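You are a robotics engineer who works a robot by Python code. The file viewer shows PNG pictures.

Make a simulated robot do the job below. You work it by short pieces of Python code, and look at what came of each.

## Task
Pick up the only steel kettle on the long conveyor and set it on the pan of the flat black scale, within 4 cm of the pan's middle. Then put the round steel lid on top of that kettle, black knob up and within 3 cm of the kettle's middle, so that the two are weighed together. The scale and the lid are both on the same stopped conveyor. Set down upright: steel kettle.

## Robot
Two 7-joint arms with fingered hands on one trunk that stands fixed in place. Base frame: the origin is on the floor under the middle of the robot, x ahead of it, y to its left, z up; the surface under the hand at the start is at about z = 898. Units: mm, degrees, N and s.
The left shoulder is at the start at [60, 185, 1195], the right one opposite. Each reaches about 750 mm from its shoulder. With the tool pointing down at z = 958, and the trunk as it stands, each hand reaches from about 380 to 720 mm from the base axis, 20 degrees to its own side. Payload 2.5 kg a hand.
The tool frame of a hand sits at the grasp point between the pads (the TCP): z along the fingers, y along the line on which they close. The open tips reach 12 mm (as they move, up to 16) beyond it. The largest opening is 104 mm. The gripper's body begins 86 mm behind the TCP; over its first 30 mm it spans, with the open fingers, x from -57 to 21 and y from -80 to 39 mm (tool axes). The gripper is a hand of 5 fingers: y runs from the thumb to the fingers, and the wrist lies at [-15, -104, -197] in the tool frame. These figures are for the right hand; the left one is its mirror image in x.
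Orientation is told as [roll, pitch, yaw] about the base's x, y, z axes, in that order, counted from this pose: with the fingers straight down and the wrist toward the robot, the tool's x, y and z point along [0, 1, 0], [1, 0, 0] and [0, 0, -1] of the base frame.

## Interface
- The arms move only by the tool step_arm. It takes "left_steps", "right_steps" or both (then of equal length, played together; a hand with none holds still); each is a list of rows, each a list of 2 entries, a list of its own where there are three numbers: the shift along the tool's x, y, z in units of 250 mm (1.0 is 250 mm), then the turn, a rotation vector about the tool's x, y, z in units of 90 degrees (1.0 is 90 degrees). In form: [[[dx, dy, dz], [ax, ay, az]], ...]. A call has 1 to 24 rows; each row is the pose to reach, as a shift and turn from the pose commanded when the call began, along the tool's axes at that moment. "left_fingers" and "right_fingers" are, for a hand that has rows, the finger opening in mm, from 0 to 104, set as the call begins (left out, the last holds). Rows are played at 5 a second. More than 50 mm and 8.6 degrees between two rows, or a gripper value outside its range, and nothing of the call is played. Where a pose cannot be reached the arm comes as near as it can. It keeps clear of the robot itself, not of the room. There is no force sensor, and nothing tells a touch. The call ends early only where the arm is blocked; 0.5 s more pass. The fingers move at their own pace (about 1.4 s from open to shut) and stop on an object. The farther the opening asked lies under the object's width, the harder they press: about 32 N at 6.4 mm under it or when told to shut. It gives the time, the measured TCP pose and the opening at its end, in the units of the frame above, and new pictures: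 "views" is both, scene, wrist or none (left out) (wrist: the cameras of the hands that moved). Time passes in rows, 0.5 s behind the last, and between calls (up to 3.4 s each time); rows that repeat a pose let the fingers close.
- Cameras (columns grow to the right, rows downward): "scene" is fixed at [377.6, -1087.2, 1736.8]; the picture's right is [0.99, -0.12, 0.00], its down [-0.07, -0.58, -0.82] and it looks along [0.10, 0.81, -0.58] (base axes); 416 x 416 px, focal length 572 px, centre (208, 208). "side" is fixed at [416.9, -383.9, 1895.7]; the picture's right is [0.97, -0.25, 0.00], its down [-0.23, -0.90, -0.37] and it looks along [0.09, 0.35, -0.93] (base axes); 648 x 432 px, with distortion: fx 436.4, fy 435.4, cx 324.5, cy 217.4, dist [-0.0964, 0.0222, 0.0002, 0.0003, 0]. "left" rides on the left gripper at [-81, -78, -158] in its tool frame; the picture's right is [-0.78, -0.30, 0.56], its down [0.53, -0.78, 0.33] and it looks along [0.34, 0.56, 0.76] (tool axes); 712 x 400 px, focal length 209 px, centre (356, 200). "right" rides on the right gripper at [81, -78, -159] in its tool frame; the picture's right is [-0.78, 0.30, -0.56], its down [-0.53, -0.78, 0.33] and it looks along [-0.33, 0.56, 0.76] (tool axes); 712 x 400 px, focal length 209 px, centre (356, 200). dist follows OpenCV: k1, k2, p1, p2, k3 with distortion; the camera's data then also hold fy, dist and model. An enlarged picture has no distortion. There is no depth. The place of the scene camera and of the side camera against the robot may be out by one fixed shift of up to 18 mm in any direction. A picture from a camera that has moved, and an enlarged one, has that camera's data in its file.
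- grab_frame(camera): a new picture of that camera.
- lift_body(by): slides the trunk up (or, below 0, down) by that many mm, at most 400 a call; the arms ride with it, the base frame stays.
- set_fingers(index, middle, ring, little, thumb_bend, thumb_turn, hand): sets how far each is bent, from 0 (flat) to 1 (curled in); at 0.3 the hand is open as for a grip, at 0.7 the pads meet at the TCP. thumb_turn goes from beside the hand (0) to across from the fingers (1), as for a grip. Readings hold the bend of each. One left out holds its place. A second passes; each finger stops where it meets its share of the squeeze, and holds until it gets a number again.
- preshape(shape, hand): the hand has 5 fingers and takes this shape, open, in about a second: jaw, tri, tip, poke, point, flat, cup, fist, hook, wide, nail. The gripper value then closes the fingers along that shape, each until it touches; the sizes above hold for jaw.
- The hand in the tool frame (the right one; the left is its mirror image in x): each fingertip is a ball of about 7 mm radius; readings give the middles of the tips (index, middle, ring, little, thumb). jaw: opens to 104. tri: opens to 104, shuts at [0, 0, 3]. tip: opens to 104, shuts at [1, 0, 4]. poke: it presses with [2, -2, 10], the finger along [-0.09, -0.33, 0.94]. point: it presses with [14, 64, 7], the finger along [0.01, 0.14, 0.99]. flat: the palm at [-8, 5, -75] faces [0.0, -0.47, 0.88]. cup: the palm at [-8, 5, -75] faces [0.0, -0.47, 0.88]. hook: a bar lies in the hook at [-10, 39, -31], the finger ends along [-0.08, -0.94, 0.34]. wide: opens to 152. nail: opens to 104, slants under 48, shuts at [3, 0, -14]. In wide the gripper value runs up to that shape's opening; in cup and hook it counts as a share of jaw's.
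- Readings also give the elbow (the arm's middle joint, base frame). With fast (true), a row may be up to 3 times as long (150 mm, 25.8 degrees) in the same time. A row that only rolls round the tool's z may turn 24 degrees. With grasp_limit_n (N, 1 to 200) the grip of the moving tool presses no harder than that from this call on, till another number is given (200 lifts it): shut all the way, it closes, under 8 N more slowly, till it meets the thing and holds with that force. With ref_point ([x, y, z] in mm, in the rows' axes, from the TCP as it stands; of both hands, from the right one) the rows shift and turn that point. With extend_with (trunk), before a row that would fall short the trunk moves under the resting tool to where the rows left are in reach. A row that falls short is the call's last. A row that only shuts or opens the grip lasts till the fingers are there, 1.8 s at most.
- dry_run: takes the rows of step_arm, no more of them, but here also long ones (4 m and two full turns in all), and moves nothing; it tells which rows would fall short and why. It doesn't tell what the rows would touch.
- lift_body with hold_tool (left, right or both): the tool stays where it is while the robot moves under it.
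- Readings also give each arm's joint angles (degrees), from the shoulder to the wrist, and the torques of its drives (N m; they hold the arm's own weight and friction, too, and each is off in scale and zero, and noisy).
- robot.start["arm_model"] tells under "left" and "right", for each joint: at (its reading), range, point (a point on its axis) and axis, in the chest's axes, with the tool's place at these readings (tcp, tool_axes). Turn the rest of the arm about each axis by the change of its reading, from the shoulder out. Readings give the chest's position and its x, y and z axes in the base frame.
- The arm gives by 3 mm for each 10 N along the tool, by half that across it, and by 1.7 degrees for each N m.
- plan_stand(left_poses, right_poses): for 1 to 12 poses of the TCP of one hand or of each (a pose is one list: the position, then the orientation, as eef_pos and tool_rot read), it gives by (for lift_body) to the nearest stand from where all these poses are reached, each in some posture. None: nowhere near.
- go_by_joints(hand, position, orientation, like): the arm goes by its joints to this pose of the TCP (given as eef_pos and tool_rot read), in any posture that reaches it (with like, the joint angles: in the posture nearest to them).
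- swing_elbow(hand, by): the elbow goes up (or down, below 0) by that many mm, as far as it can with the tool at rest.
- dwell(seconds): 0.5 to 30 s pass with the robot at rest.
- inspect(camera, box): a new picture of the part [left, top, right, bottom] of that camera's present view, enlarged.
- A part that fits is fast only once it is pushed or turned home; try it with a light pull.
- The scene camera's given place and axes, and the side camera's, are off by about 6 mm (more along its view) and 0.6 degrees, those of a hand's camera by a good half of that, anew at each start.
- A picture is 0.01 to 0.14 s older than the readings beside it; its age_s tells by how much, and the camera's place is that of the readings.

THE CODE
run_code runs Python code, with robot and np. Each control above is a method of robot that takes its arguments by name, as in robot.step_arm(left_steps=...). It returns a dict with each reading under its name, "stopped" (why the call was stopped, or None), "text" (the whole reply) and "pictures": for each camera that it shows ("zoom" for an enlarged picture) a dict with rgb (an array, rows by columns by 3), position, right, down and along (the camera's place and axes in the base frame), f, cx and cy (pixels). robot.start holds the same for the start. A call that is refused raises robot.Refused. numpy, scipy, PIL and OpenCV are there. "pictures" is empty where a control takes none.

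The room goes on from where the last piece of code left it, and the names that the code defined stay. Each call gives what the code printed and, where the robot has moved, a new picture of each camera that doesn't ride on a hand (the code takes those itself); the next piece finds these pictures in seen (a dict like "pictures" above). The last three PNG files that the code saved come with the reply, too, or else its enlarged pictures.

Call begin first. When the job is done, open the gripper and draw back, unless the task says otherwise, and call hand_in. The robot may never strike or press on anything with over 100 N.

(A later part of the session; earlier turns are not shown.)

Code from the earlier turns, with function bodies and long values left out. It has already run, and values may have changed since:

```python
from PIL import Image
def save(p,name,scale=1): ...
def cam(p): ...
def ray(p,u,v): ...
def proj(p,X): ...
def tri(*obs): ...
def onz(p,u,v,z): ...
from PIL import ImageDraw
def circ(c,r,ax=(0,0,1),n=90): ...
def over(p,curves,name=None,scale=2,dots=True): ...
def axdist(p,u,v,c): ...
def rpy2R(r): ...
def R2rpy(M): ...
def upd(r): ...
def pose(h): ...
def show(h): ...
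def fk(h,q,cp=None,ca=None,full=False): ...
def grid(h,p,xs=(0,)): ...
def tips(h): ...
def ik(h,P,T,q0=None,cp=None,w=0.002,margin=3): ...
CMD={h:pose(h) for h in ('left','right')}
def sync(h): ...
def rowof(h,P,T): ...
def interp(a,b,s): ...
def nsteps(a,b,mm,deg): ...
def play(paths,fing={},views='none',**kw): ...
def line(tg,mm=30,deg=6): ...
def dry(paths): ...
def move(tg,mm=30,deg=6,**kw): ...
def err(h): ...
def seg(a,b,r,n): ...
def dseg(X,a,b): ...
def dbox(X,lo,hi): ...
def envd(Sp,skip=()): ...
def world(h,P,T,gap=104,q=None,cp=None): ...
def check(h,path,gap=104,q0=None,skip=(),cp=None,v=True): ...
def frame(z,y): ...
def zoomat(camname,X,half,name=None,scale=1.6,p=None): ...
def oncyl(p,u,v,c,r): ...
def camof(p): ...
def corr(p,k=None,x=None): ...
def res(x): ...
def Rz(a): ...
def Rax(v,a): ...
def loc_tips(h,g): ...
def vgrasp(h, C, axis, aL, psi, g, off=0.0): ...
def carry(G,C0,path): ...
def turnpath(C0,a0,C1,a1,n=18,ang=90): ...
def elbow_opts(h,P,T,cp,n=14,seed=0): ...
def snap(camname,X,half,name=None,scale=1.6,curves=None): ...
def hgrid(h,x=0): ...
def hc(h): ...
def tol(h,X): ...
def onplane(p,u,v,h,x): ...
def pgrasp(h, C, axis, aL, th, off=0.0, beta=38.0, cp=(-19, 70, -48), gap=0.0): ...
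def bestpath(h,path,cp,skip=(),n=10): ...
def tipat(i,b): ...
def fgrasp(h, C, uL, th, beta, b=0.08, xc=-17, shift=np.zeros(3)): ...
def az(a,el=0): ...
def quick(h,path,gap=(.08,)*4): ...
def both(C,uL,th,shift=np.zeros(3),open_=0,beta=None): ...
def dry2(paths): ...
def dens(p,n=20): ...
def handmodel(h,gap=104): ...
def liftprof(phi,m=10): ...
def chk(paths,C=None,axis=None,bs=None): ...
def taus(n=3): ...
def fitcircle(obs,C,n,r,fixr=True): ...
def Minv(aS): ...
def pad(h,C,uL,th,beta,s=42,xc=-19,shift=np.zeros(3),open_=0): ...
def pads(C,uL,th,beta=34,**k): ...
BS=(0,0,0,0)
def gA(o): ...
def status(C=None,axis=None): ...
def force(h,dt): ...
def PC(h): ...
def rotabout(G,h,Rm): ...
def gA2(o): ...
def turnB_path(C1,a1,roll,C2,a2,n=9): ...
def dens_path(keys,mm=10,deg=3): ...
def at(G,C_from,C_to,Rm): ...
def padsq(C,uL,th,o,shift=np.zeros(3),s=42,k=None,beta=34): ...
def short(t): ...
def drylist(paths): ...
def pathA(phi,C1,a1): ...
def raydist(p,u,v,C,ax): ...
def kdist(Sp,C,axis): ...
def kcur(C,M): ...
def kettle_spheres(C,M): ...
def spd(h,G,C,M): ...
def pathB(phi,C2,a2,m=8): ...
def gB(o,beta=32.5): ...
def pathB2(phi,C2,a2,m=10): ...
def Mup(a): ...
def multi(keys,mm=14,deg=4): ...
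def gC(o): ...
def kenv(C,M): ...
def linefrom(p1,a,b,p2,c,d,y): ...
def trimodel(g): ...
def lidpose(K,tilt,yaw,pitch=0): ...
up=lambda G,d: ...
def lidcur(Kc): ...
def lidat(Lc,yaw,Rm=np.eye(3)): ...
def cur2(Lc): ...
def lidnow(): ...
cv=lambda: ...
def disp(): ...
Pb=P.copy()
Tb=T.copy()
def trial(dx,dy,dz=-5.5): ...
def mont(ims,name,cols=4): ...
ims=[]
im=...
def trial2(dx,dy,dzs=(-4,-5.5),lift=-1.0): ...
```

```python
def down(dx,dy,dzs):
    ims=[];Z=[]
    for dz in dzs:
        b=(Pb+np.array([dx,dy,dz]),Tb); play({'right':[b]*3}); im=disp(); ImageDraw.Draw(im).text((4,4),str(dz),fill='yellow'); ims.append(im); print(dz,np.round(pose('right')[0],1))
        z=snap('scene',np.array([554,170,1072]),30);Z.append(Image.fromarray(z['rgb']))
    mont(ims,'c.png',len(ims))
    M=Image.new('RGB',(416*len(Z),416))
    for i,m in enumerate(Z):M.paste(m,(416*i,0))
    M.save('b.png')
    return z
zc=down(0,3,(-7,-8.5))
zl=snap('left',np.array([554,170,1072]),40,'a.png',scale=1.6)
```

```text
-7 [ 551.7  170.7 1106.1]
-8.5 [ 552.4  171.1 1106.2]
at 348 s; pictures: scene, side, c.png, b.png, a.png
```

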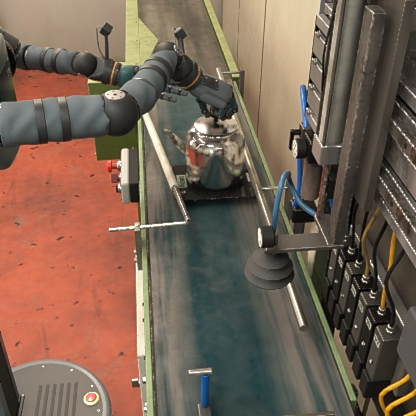

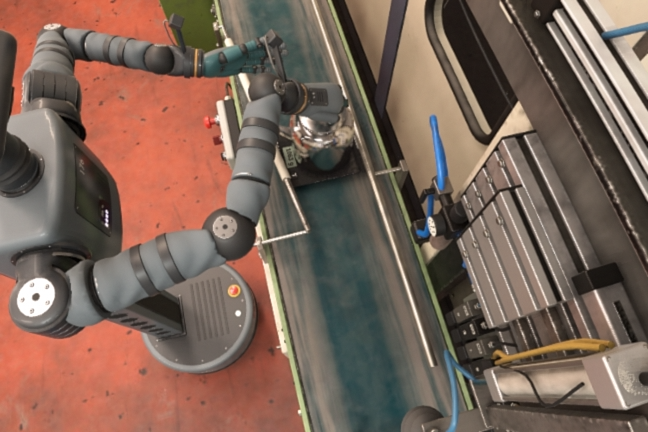

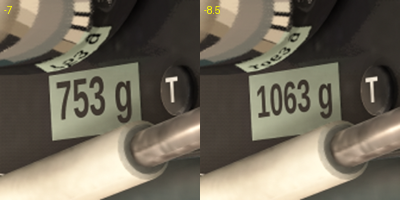

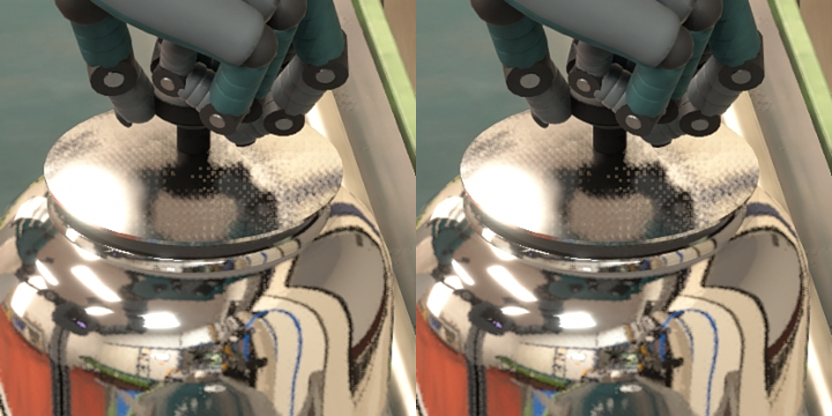

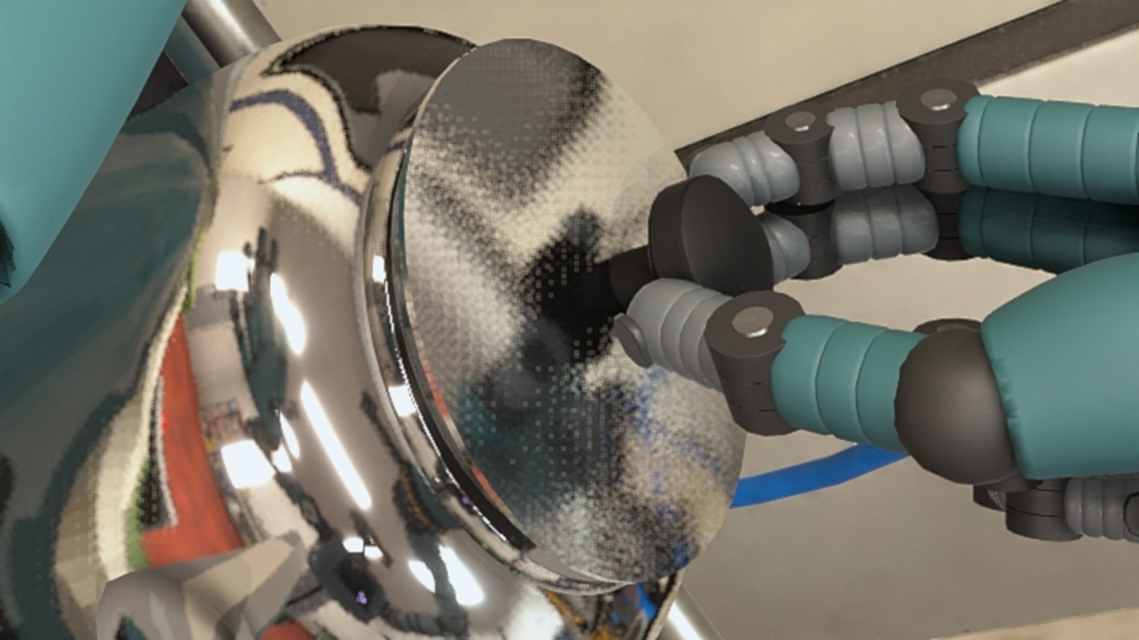

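```python
b=(Pb+np.array([0,3,-5.3]),Tb); play({'right':[b]*3}); im1=disp(); print(np.round(pose('right')[0],1))
play({'right':[b]*5},fing={'right':34}); im2=disp(); show('right'); print(np.round(tips('right'),1))
mont([im1,im2],'c.png',2)
zc=snap('scene',np.array([554,170,1072]),35,'b.png',scale=1.4)
zl=snap('left',np.array([554,170,1072]),40,'a.png',scale=1.6)
```

```text
[ 552.5  171.5 1106.7]
right pos [552.2, 171.4, 1105.0] rot [22.5, 0.0, -7.9] gap 34.6 bend [0.57, 0.57, 0.95, 0.97, 0.56, 1.0] 
  q [87.9, -5.7, -85.2, 64.5, 51.3, -67.6, 91.6] tau [11.2, -0.4, 3.73, 0.35, -0.53, 0.4, -0.03] elbow [324.8, -137.2, 1266.8] stopped None chest [2.6, 3.2, 1277.4]
[[ 578.   178.4 1105.3]
 [ 574.8  161.9 1098.1]
 [ 539.1  128.2 1146.8]
 [ 535.8  116.5 1147.8]
 [ 528.5  175.9 1101.9]]
at 351 s; pictures: scene, side, c.png, b.png, a.png
```

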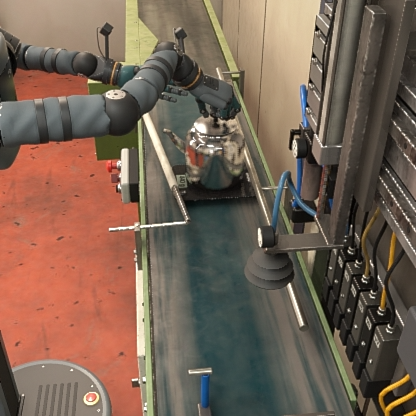

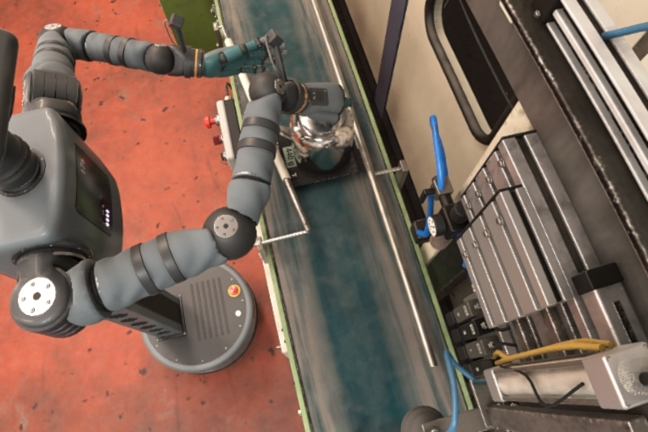

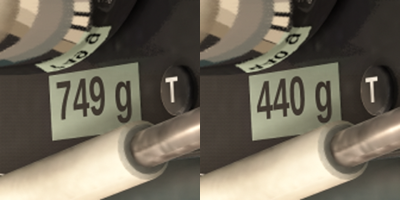

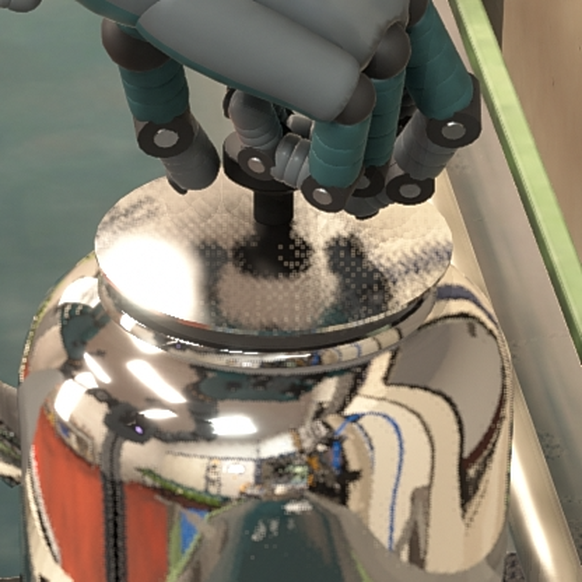

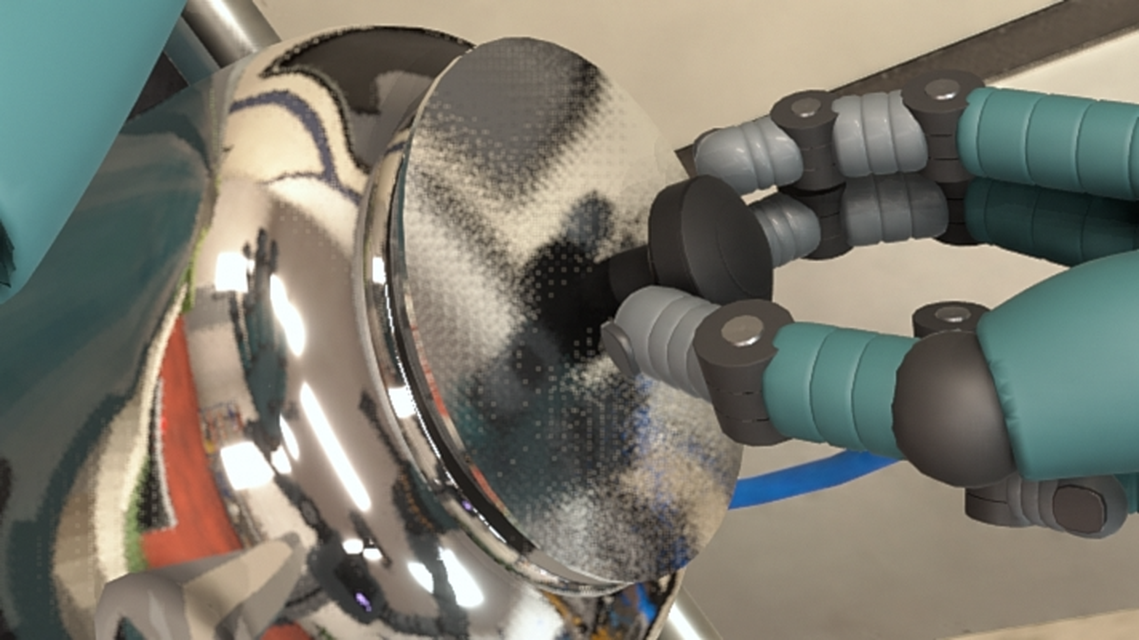

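```python
b=CMD['right']
b1=(b[0]+np.array([0,0,2.]),b[1])
play({'right':[b1]*4},fing={'right':48}); show('right'); print(np.round(tips('right'),1))
move({'right':(b1[0]+np.array([0,-8,40.]),b1[1])},mm=8)
show('right'); print(np.round(tips('right'),1))
disp().save('c.png')
zc=snap('scene',np.array([554,170,1072]),45,'b.png',scale=1.4)
zl=snap('left',np.array([554,170,1072]),50,'a.png',scale=1.6)
```

```text
right pos [550.7, 171.2, 1108.8] rot [22.5, 0.0, -7.9] gap 47.1 bend [0.52, 0.52, 0.95, 0.96, 0.52, 1.0] 
  q [88.1, -5.6, -85.0, 64.8, 51.4, -68.0, 91.6] tau [10.9, -0.62, 3.73, 0.38, -0.58, 0.45, -0.02] elbow [324.6, -137.3, 1270.9] stopped None chest [2.6, 3.2, 1277.4]
[[ 582.8  176.7 1109. ]
 [ 580.1  159.8 1101.8]
 [ 537.6  128.  1150.6]
 [ 534.3  116.3 1151.6]
 [ 519.2  177.2 1106.2]]
right pos [551.4, 162.2, 1146.6] rot [22.5, 0.1, -7.9] gap 47.1 bend [0.52, 0.52, 0.95, 0.96, 0.52, 1.0] 
  q [95.0, -4.0, -86.3, 65.9, 58.8, -69.0, 90.8] tau [11.15, -0.18, 3.6, -0.26, -0.57, 0.41, -0.03] elbow [327.9, -147.4, 1303.9] stopped None chest [2.5, 3.1, 1277.8]
[[ 583.5  167.7 1146.7]
 [ 580.8  150.8 1139.5]
 [ 538.4  119.  1188.4]
 [ 535.1  107.2 1189.4]
 [ 519.9  168.2 1144.1]]
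at 353 s; pictures: scene, side, c.png, b.png, a.png
```

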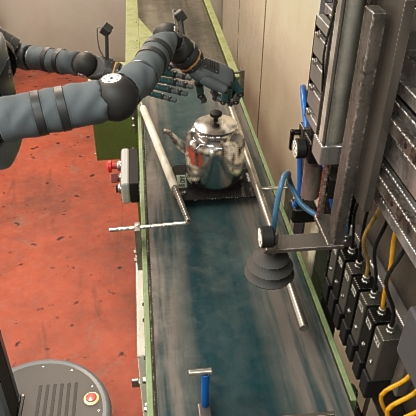

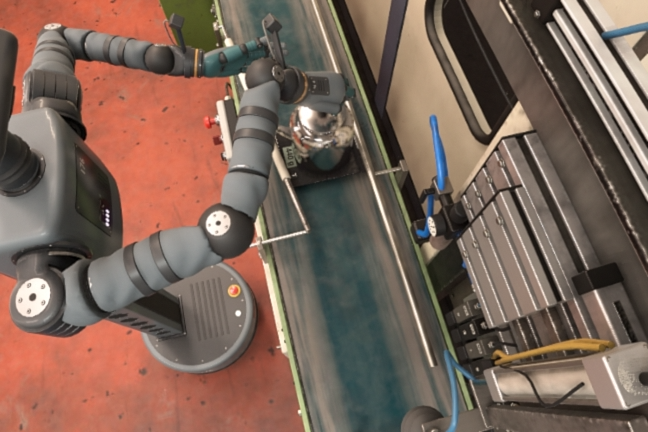

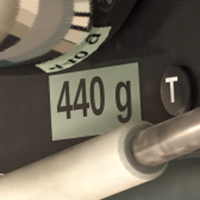

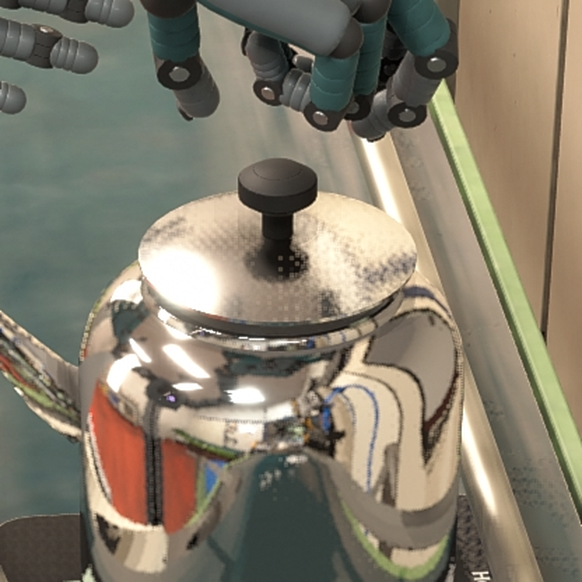

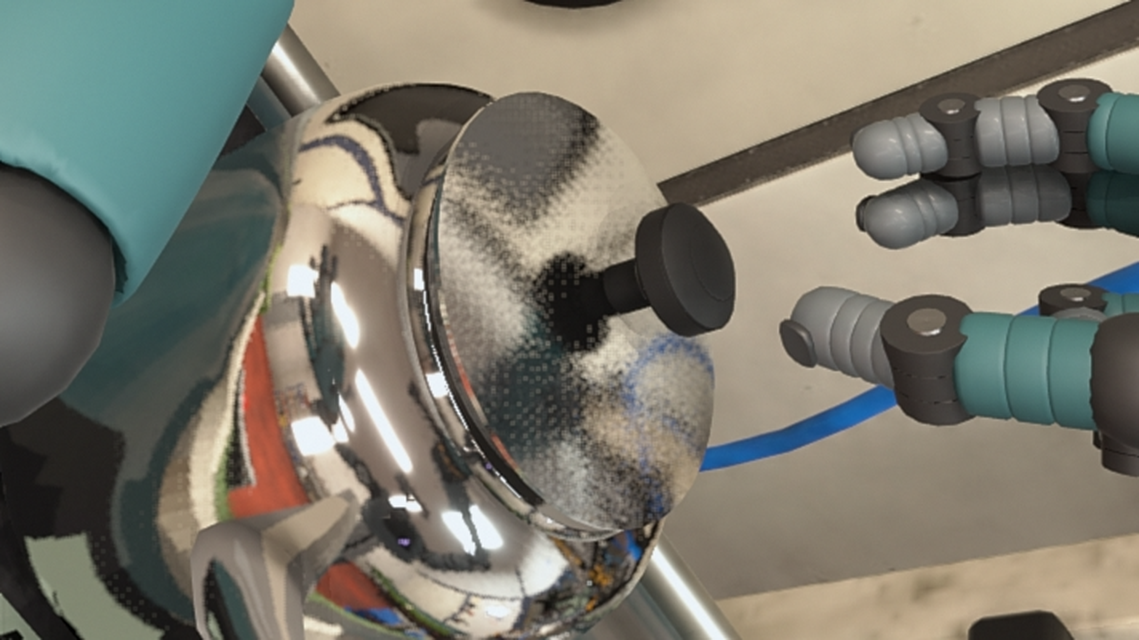

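```python
GR=(np.array([480,-30,1200.]),CMD['right'][1])
GL=(CMD['left'][0]+np.array([-25,70,50.]),CMD['left'][1])
pr=line({'right':GR},20,6); pl=line({'left':GL},20,6)
print(short(dry(pr))); print(short(dry(pl)))
print(check('right',pr['right'],('tri',54)))
```

```text
every row is in reach
every row is in reach
right ikerr 0.0 q [ 99.  40. -80. 111.  68. -77.  90.] [('hose1', 114), ('reg', 123), ('wall', 146), ('mach', 161)]
(array([ 99.14740543,  39.75633675, -79.61688316, 111.42742292,
        68.3296514 , -76.61810744,  89.8804533 ]), np.float64(0.007875386615831773), [('hose1', np.float64(114.13233282295306)), ('reg', np.float64(122.6756441284343)), ('wall', np.float64(145.5956226596719)), ('mach', np.float64(161.30488449383157))])
at 353 s; pictures: scene, side
```

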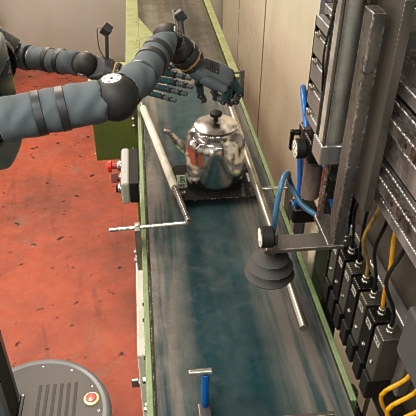

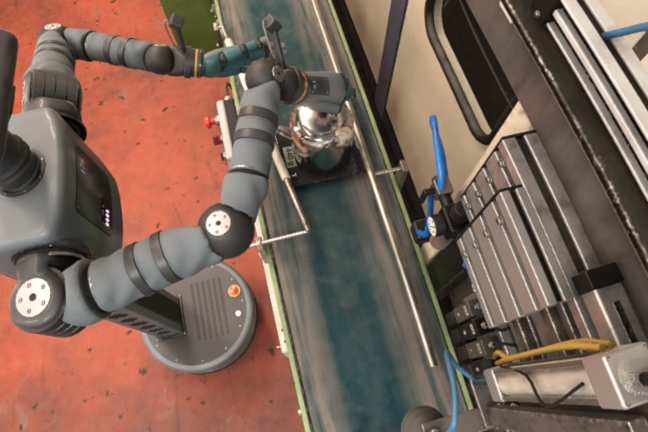

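```python
print(check('left',pl['left'],BS)[2])
move({'right':(CMD['right'][0]+np.array([0,-10,25.]),CMD['right'][1])},mm=12)
move({'right':GR},mm=20)
move({'left':GL},mm=15)
upd(robot.dwell(seconds=4))
show('right');show('left')
zs=snap('side',np.array([554,168,1000]),70,'a.png',scale=1.8)
zc=snap('scene',np.array([554,168,1000]),62,'b.png',scale=2)
zr=snap('right',np.array([554,168,990]),90,'c.png',scale=1.6)
```

```text
left ikerr 0.0 q [-62.  62.  61. 132.  61. -23. 113.] [('sleeve', 125), ('ctrl', 173), ('scale', 178), ('belt', 182)]
[('sleeve', np.float64(124.64848758474973)), ('ctrl', np.float64(173.06123254645902)), ('scale', np.float64(178.17991293936615)), ('belt', np.float64(181.77282368710058))]
right pos [479.6, -29.7, 1197.7] rot [22.4, -0.1, -7.9] gap 47.1 bend [0.52, 0.52, 0.95, 0.96, 0.52, 1.0] 
  q [97.9, 39.0, -78.4, 112.4, 67.2, -78.3, 90.6] tau [9.2, -0.12, 4.17, -0.78, -0.56, 0.44, -0.03] elbow [281.1, -338.4, 1314.7] stopped None chest [2.4, 0.5, 1279.9]
left pos [422.4, 312.1, 1193.3] rot [-80.5, 14.1, 45.3] gap 0.0 bend [0.0, 0.0, 0.0, 0.0, 0.32, 0.0] 
  q [-60.0, 60.2, 59.6, 131.8, 63.8, -23.3, 109.1] tau [2.81, 3.9, 5.47, 1.92, -0.41, 0.98, -0.19] elbow [-37.2, 428.7, 1210.8] stopped None chest [2.4, 0.5, 1279.9]
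at 363 s; pictures: scene, side, a.png, b.png, c.png
```

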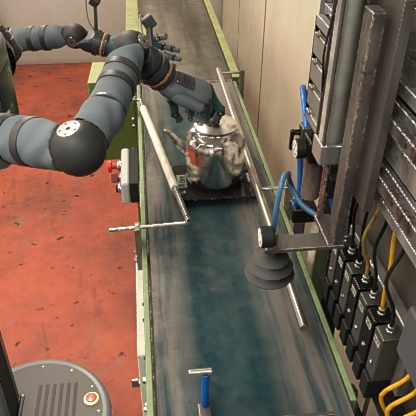

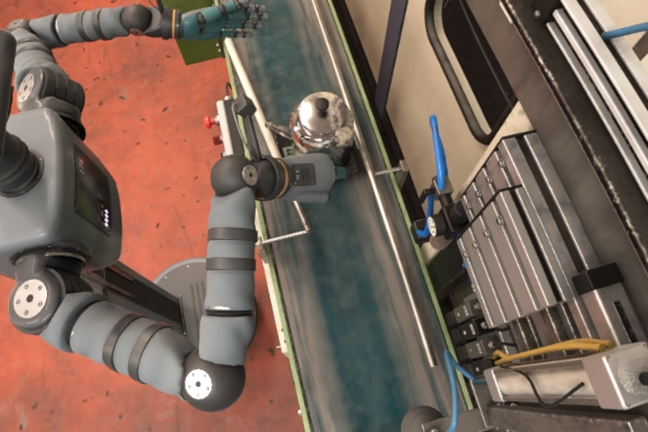

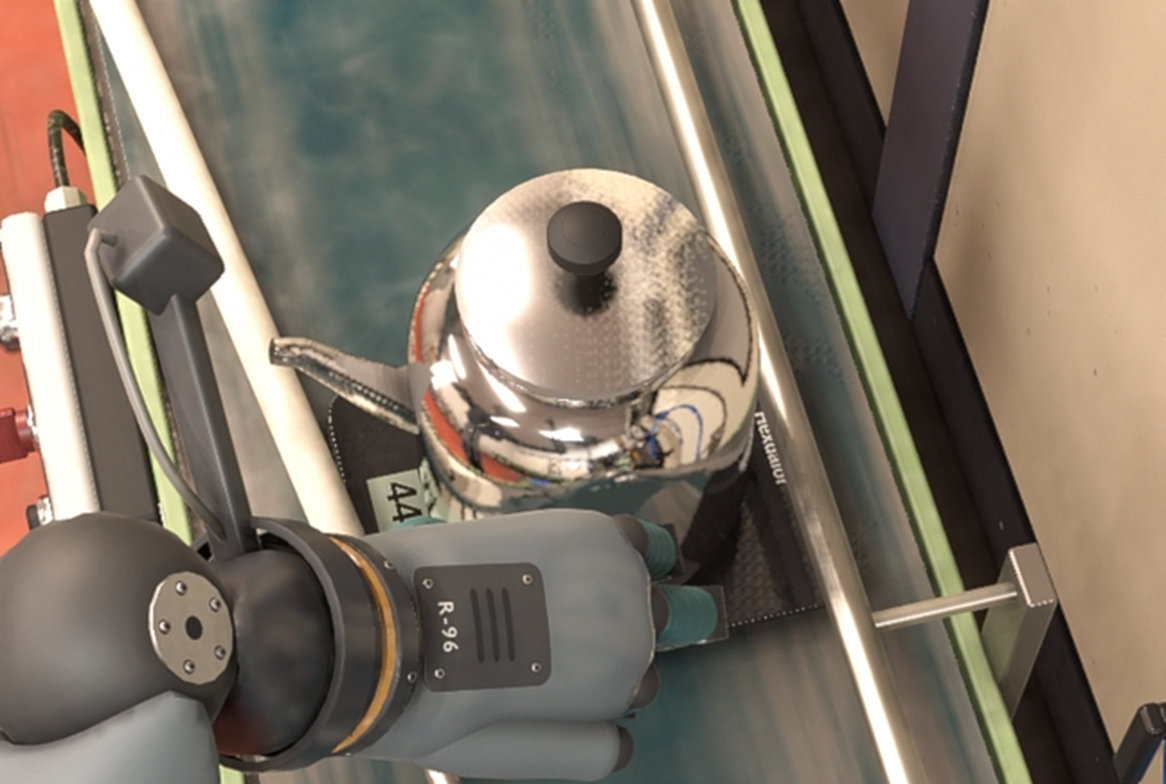

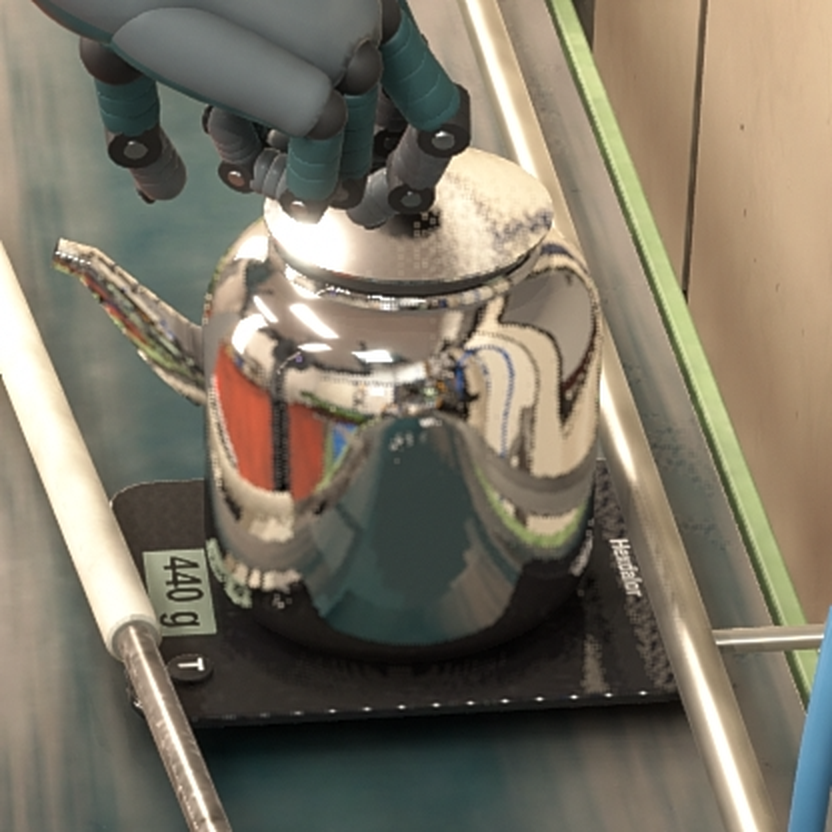

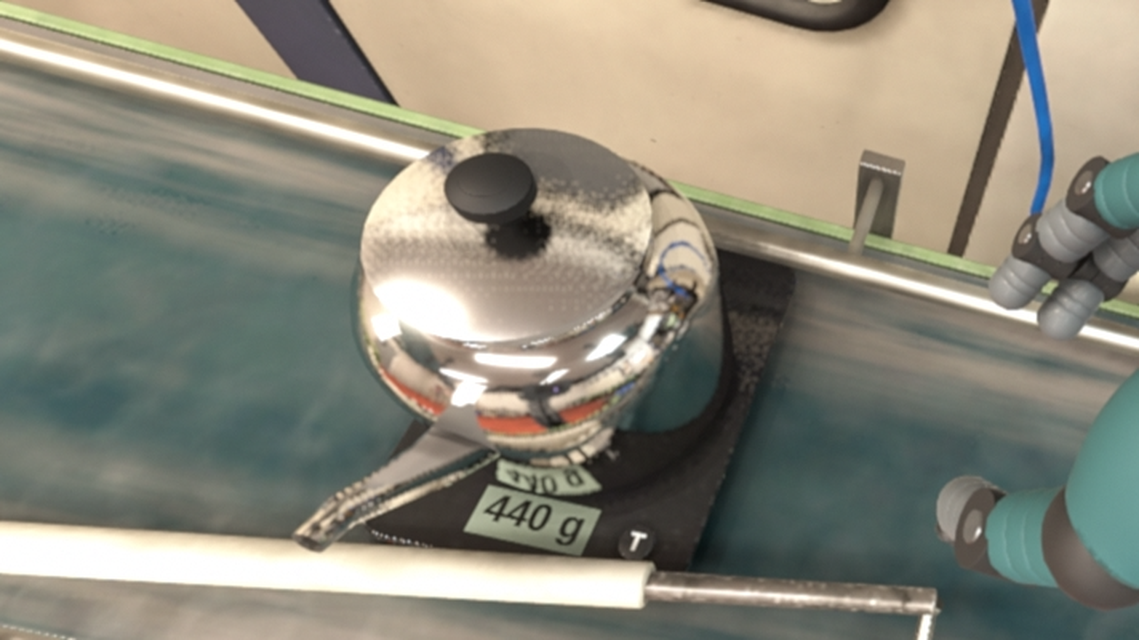

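```python
def ray(p,u,v):
    d=np.array(p['along'])+np.array(p['right'])*(u-p['cx'])/p['f']+np.array(p['down'])*(v-p['cy'])/p['f'];return np.array(p['position'],float),d/np.linalg.norm(d)
def tri2(rs):
    A=sum(np.eye(3)-np.outer(d,d) for o,d in rs);b=sum((np.eye(3)-np.outer(d,d))@o for o,d in rs);return np.linalg.solve(A,b)
def oz(p,u,v,z):
    o,d=ray(p,u,v);return o+d*(z-o[2])/d[2]
print('knob',tri2([ray(zs,585/1.8,229/1.8),ray(zr,489/1.6,180/1.6)]).round(1))
for nm,(u,v) in dict(farR=(795,268),nearR=(695,568),nearL=(362,527)).items(): print(nm,oz(zr,u/1.6,v/1.6,920).round(0))
for nm,(u,v) in dict(nearL=(108,484),nearR=(150,720),edge=(670,694)).items(): print(nm,oz(zc,u/2,v/2,920).round(0))
rect=np.array([[445,83,920],[662,83,920],[662,250,920],[445,250,920],[445,83,920]],float)
rect=np.concatenate([np.linspace(rect[i],rect[i+1],30) for i in range(4)])
over(zr,[rect,circ(np.array([554.5,170,945]),74,[0,0,1],90),circ(np.array([554.5,170,1077]),52.6,[0,0,1],60)],'c.png',1.6)
s0=robot.start['pictures']
now=robot.grab_frame(camera='scene')['pictures']['scene']; now2=robot.grab_frame(camera='side')['pictures']['side']
M=Image.new('RGB',(832,416));M.paste(Image.fromarray(s0['scene']['rgb']),(0,0));M.paste(Image.fromarray(now['rgb']),(416,0));M.resize((1456,728),Image.LANCZOS).save('a.png')
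M=Image.new('RGB',(1296,432));M.paste(Image.fromarray(s0['side']['rgb']),(0,0));M.paste(Image.fromarray(now2['rgb']),(648,0));M.save('b.png')
```

```text
knob [ 553.9  173.8 1109.1]
farR [655.  90. 920.]
nearR [461.  81. 920.]
nearL [446. 245. 920.]
nearL [445. 250. 920.]
nearR [450.  82. 920.]
edge [644.  80. 920.]
at 363 s; pictures: c.png, a.png, b.png
```

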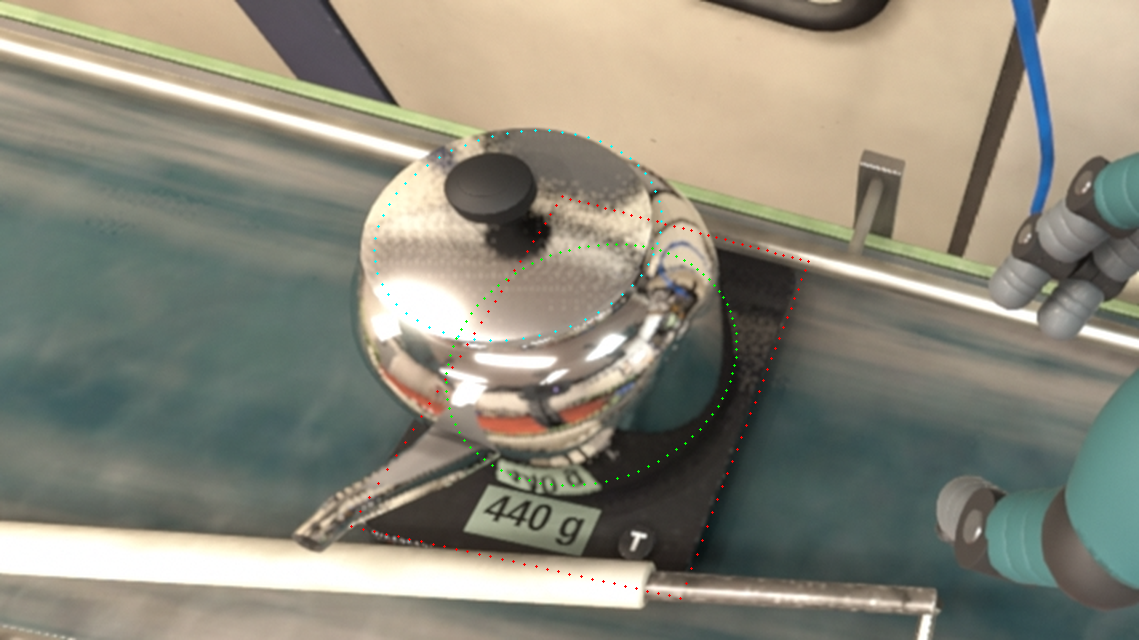

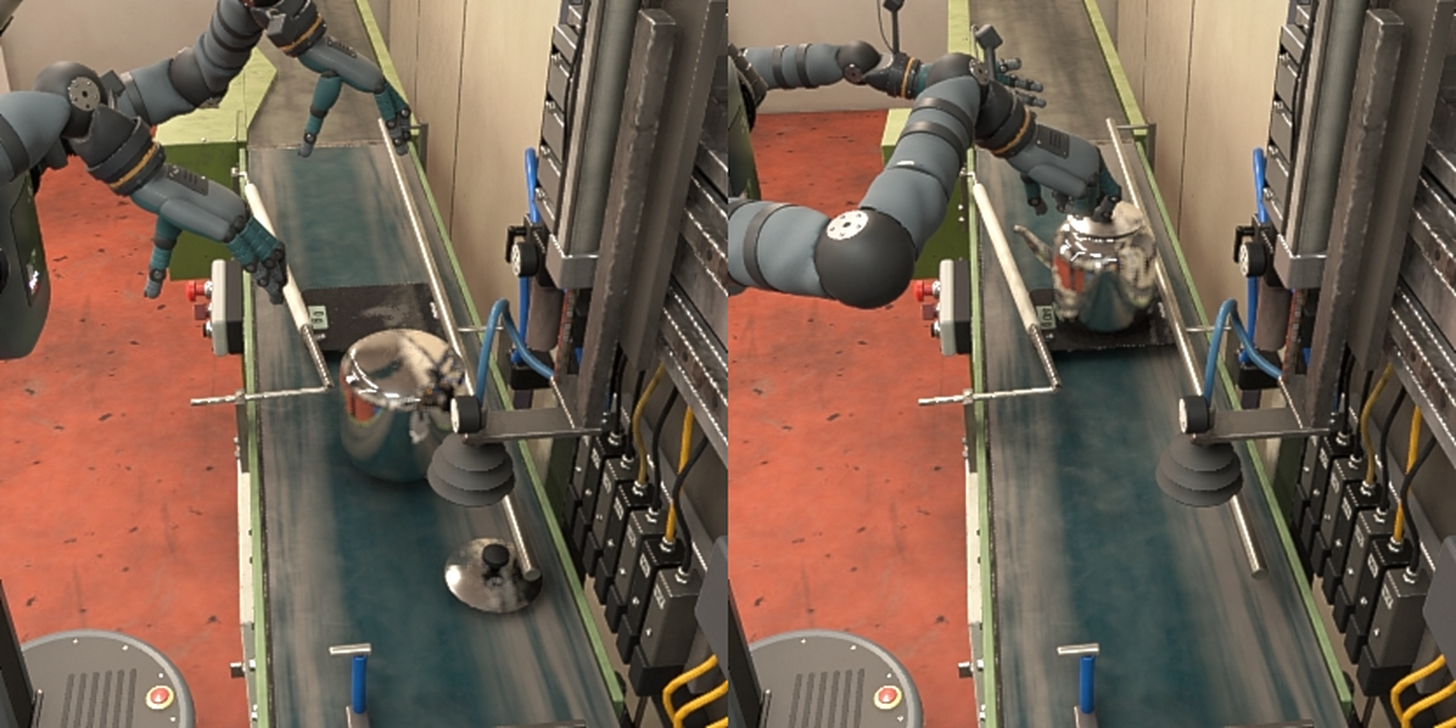

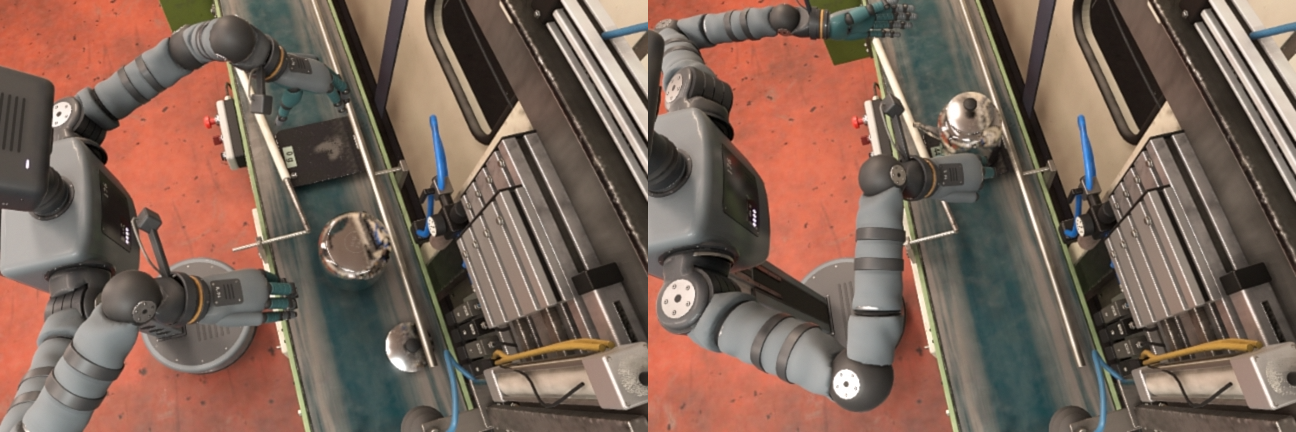

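Request:
hand_in()

```text
Handed in.
```

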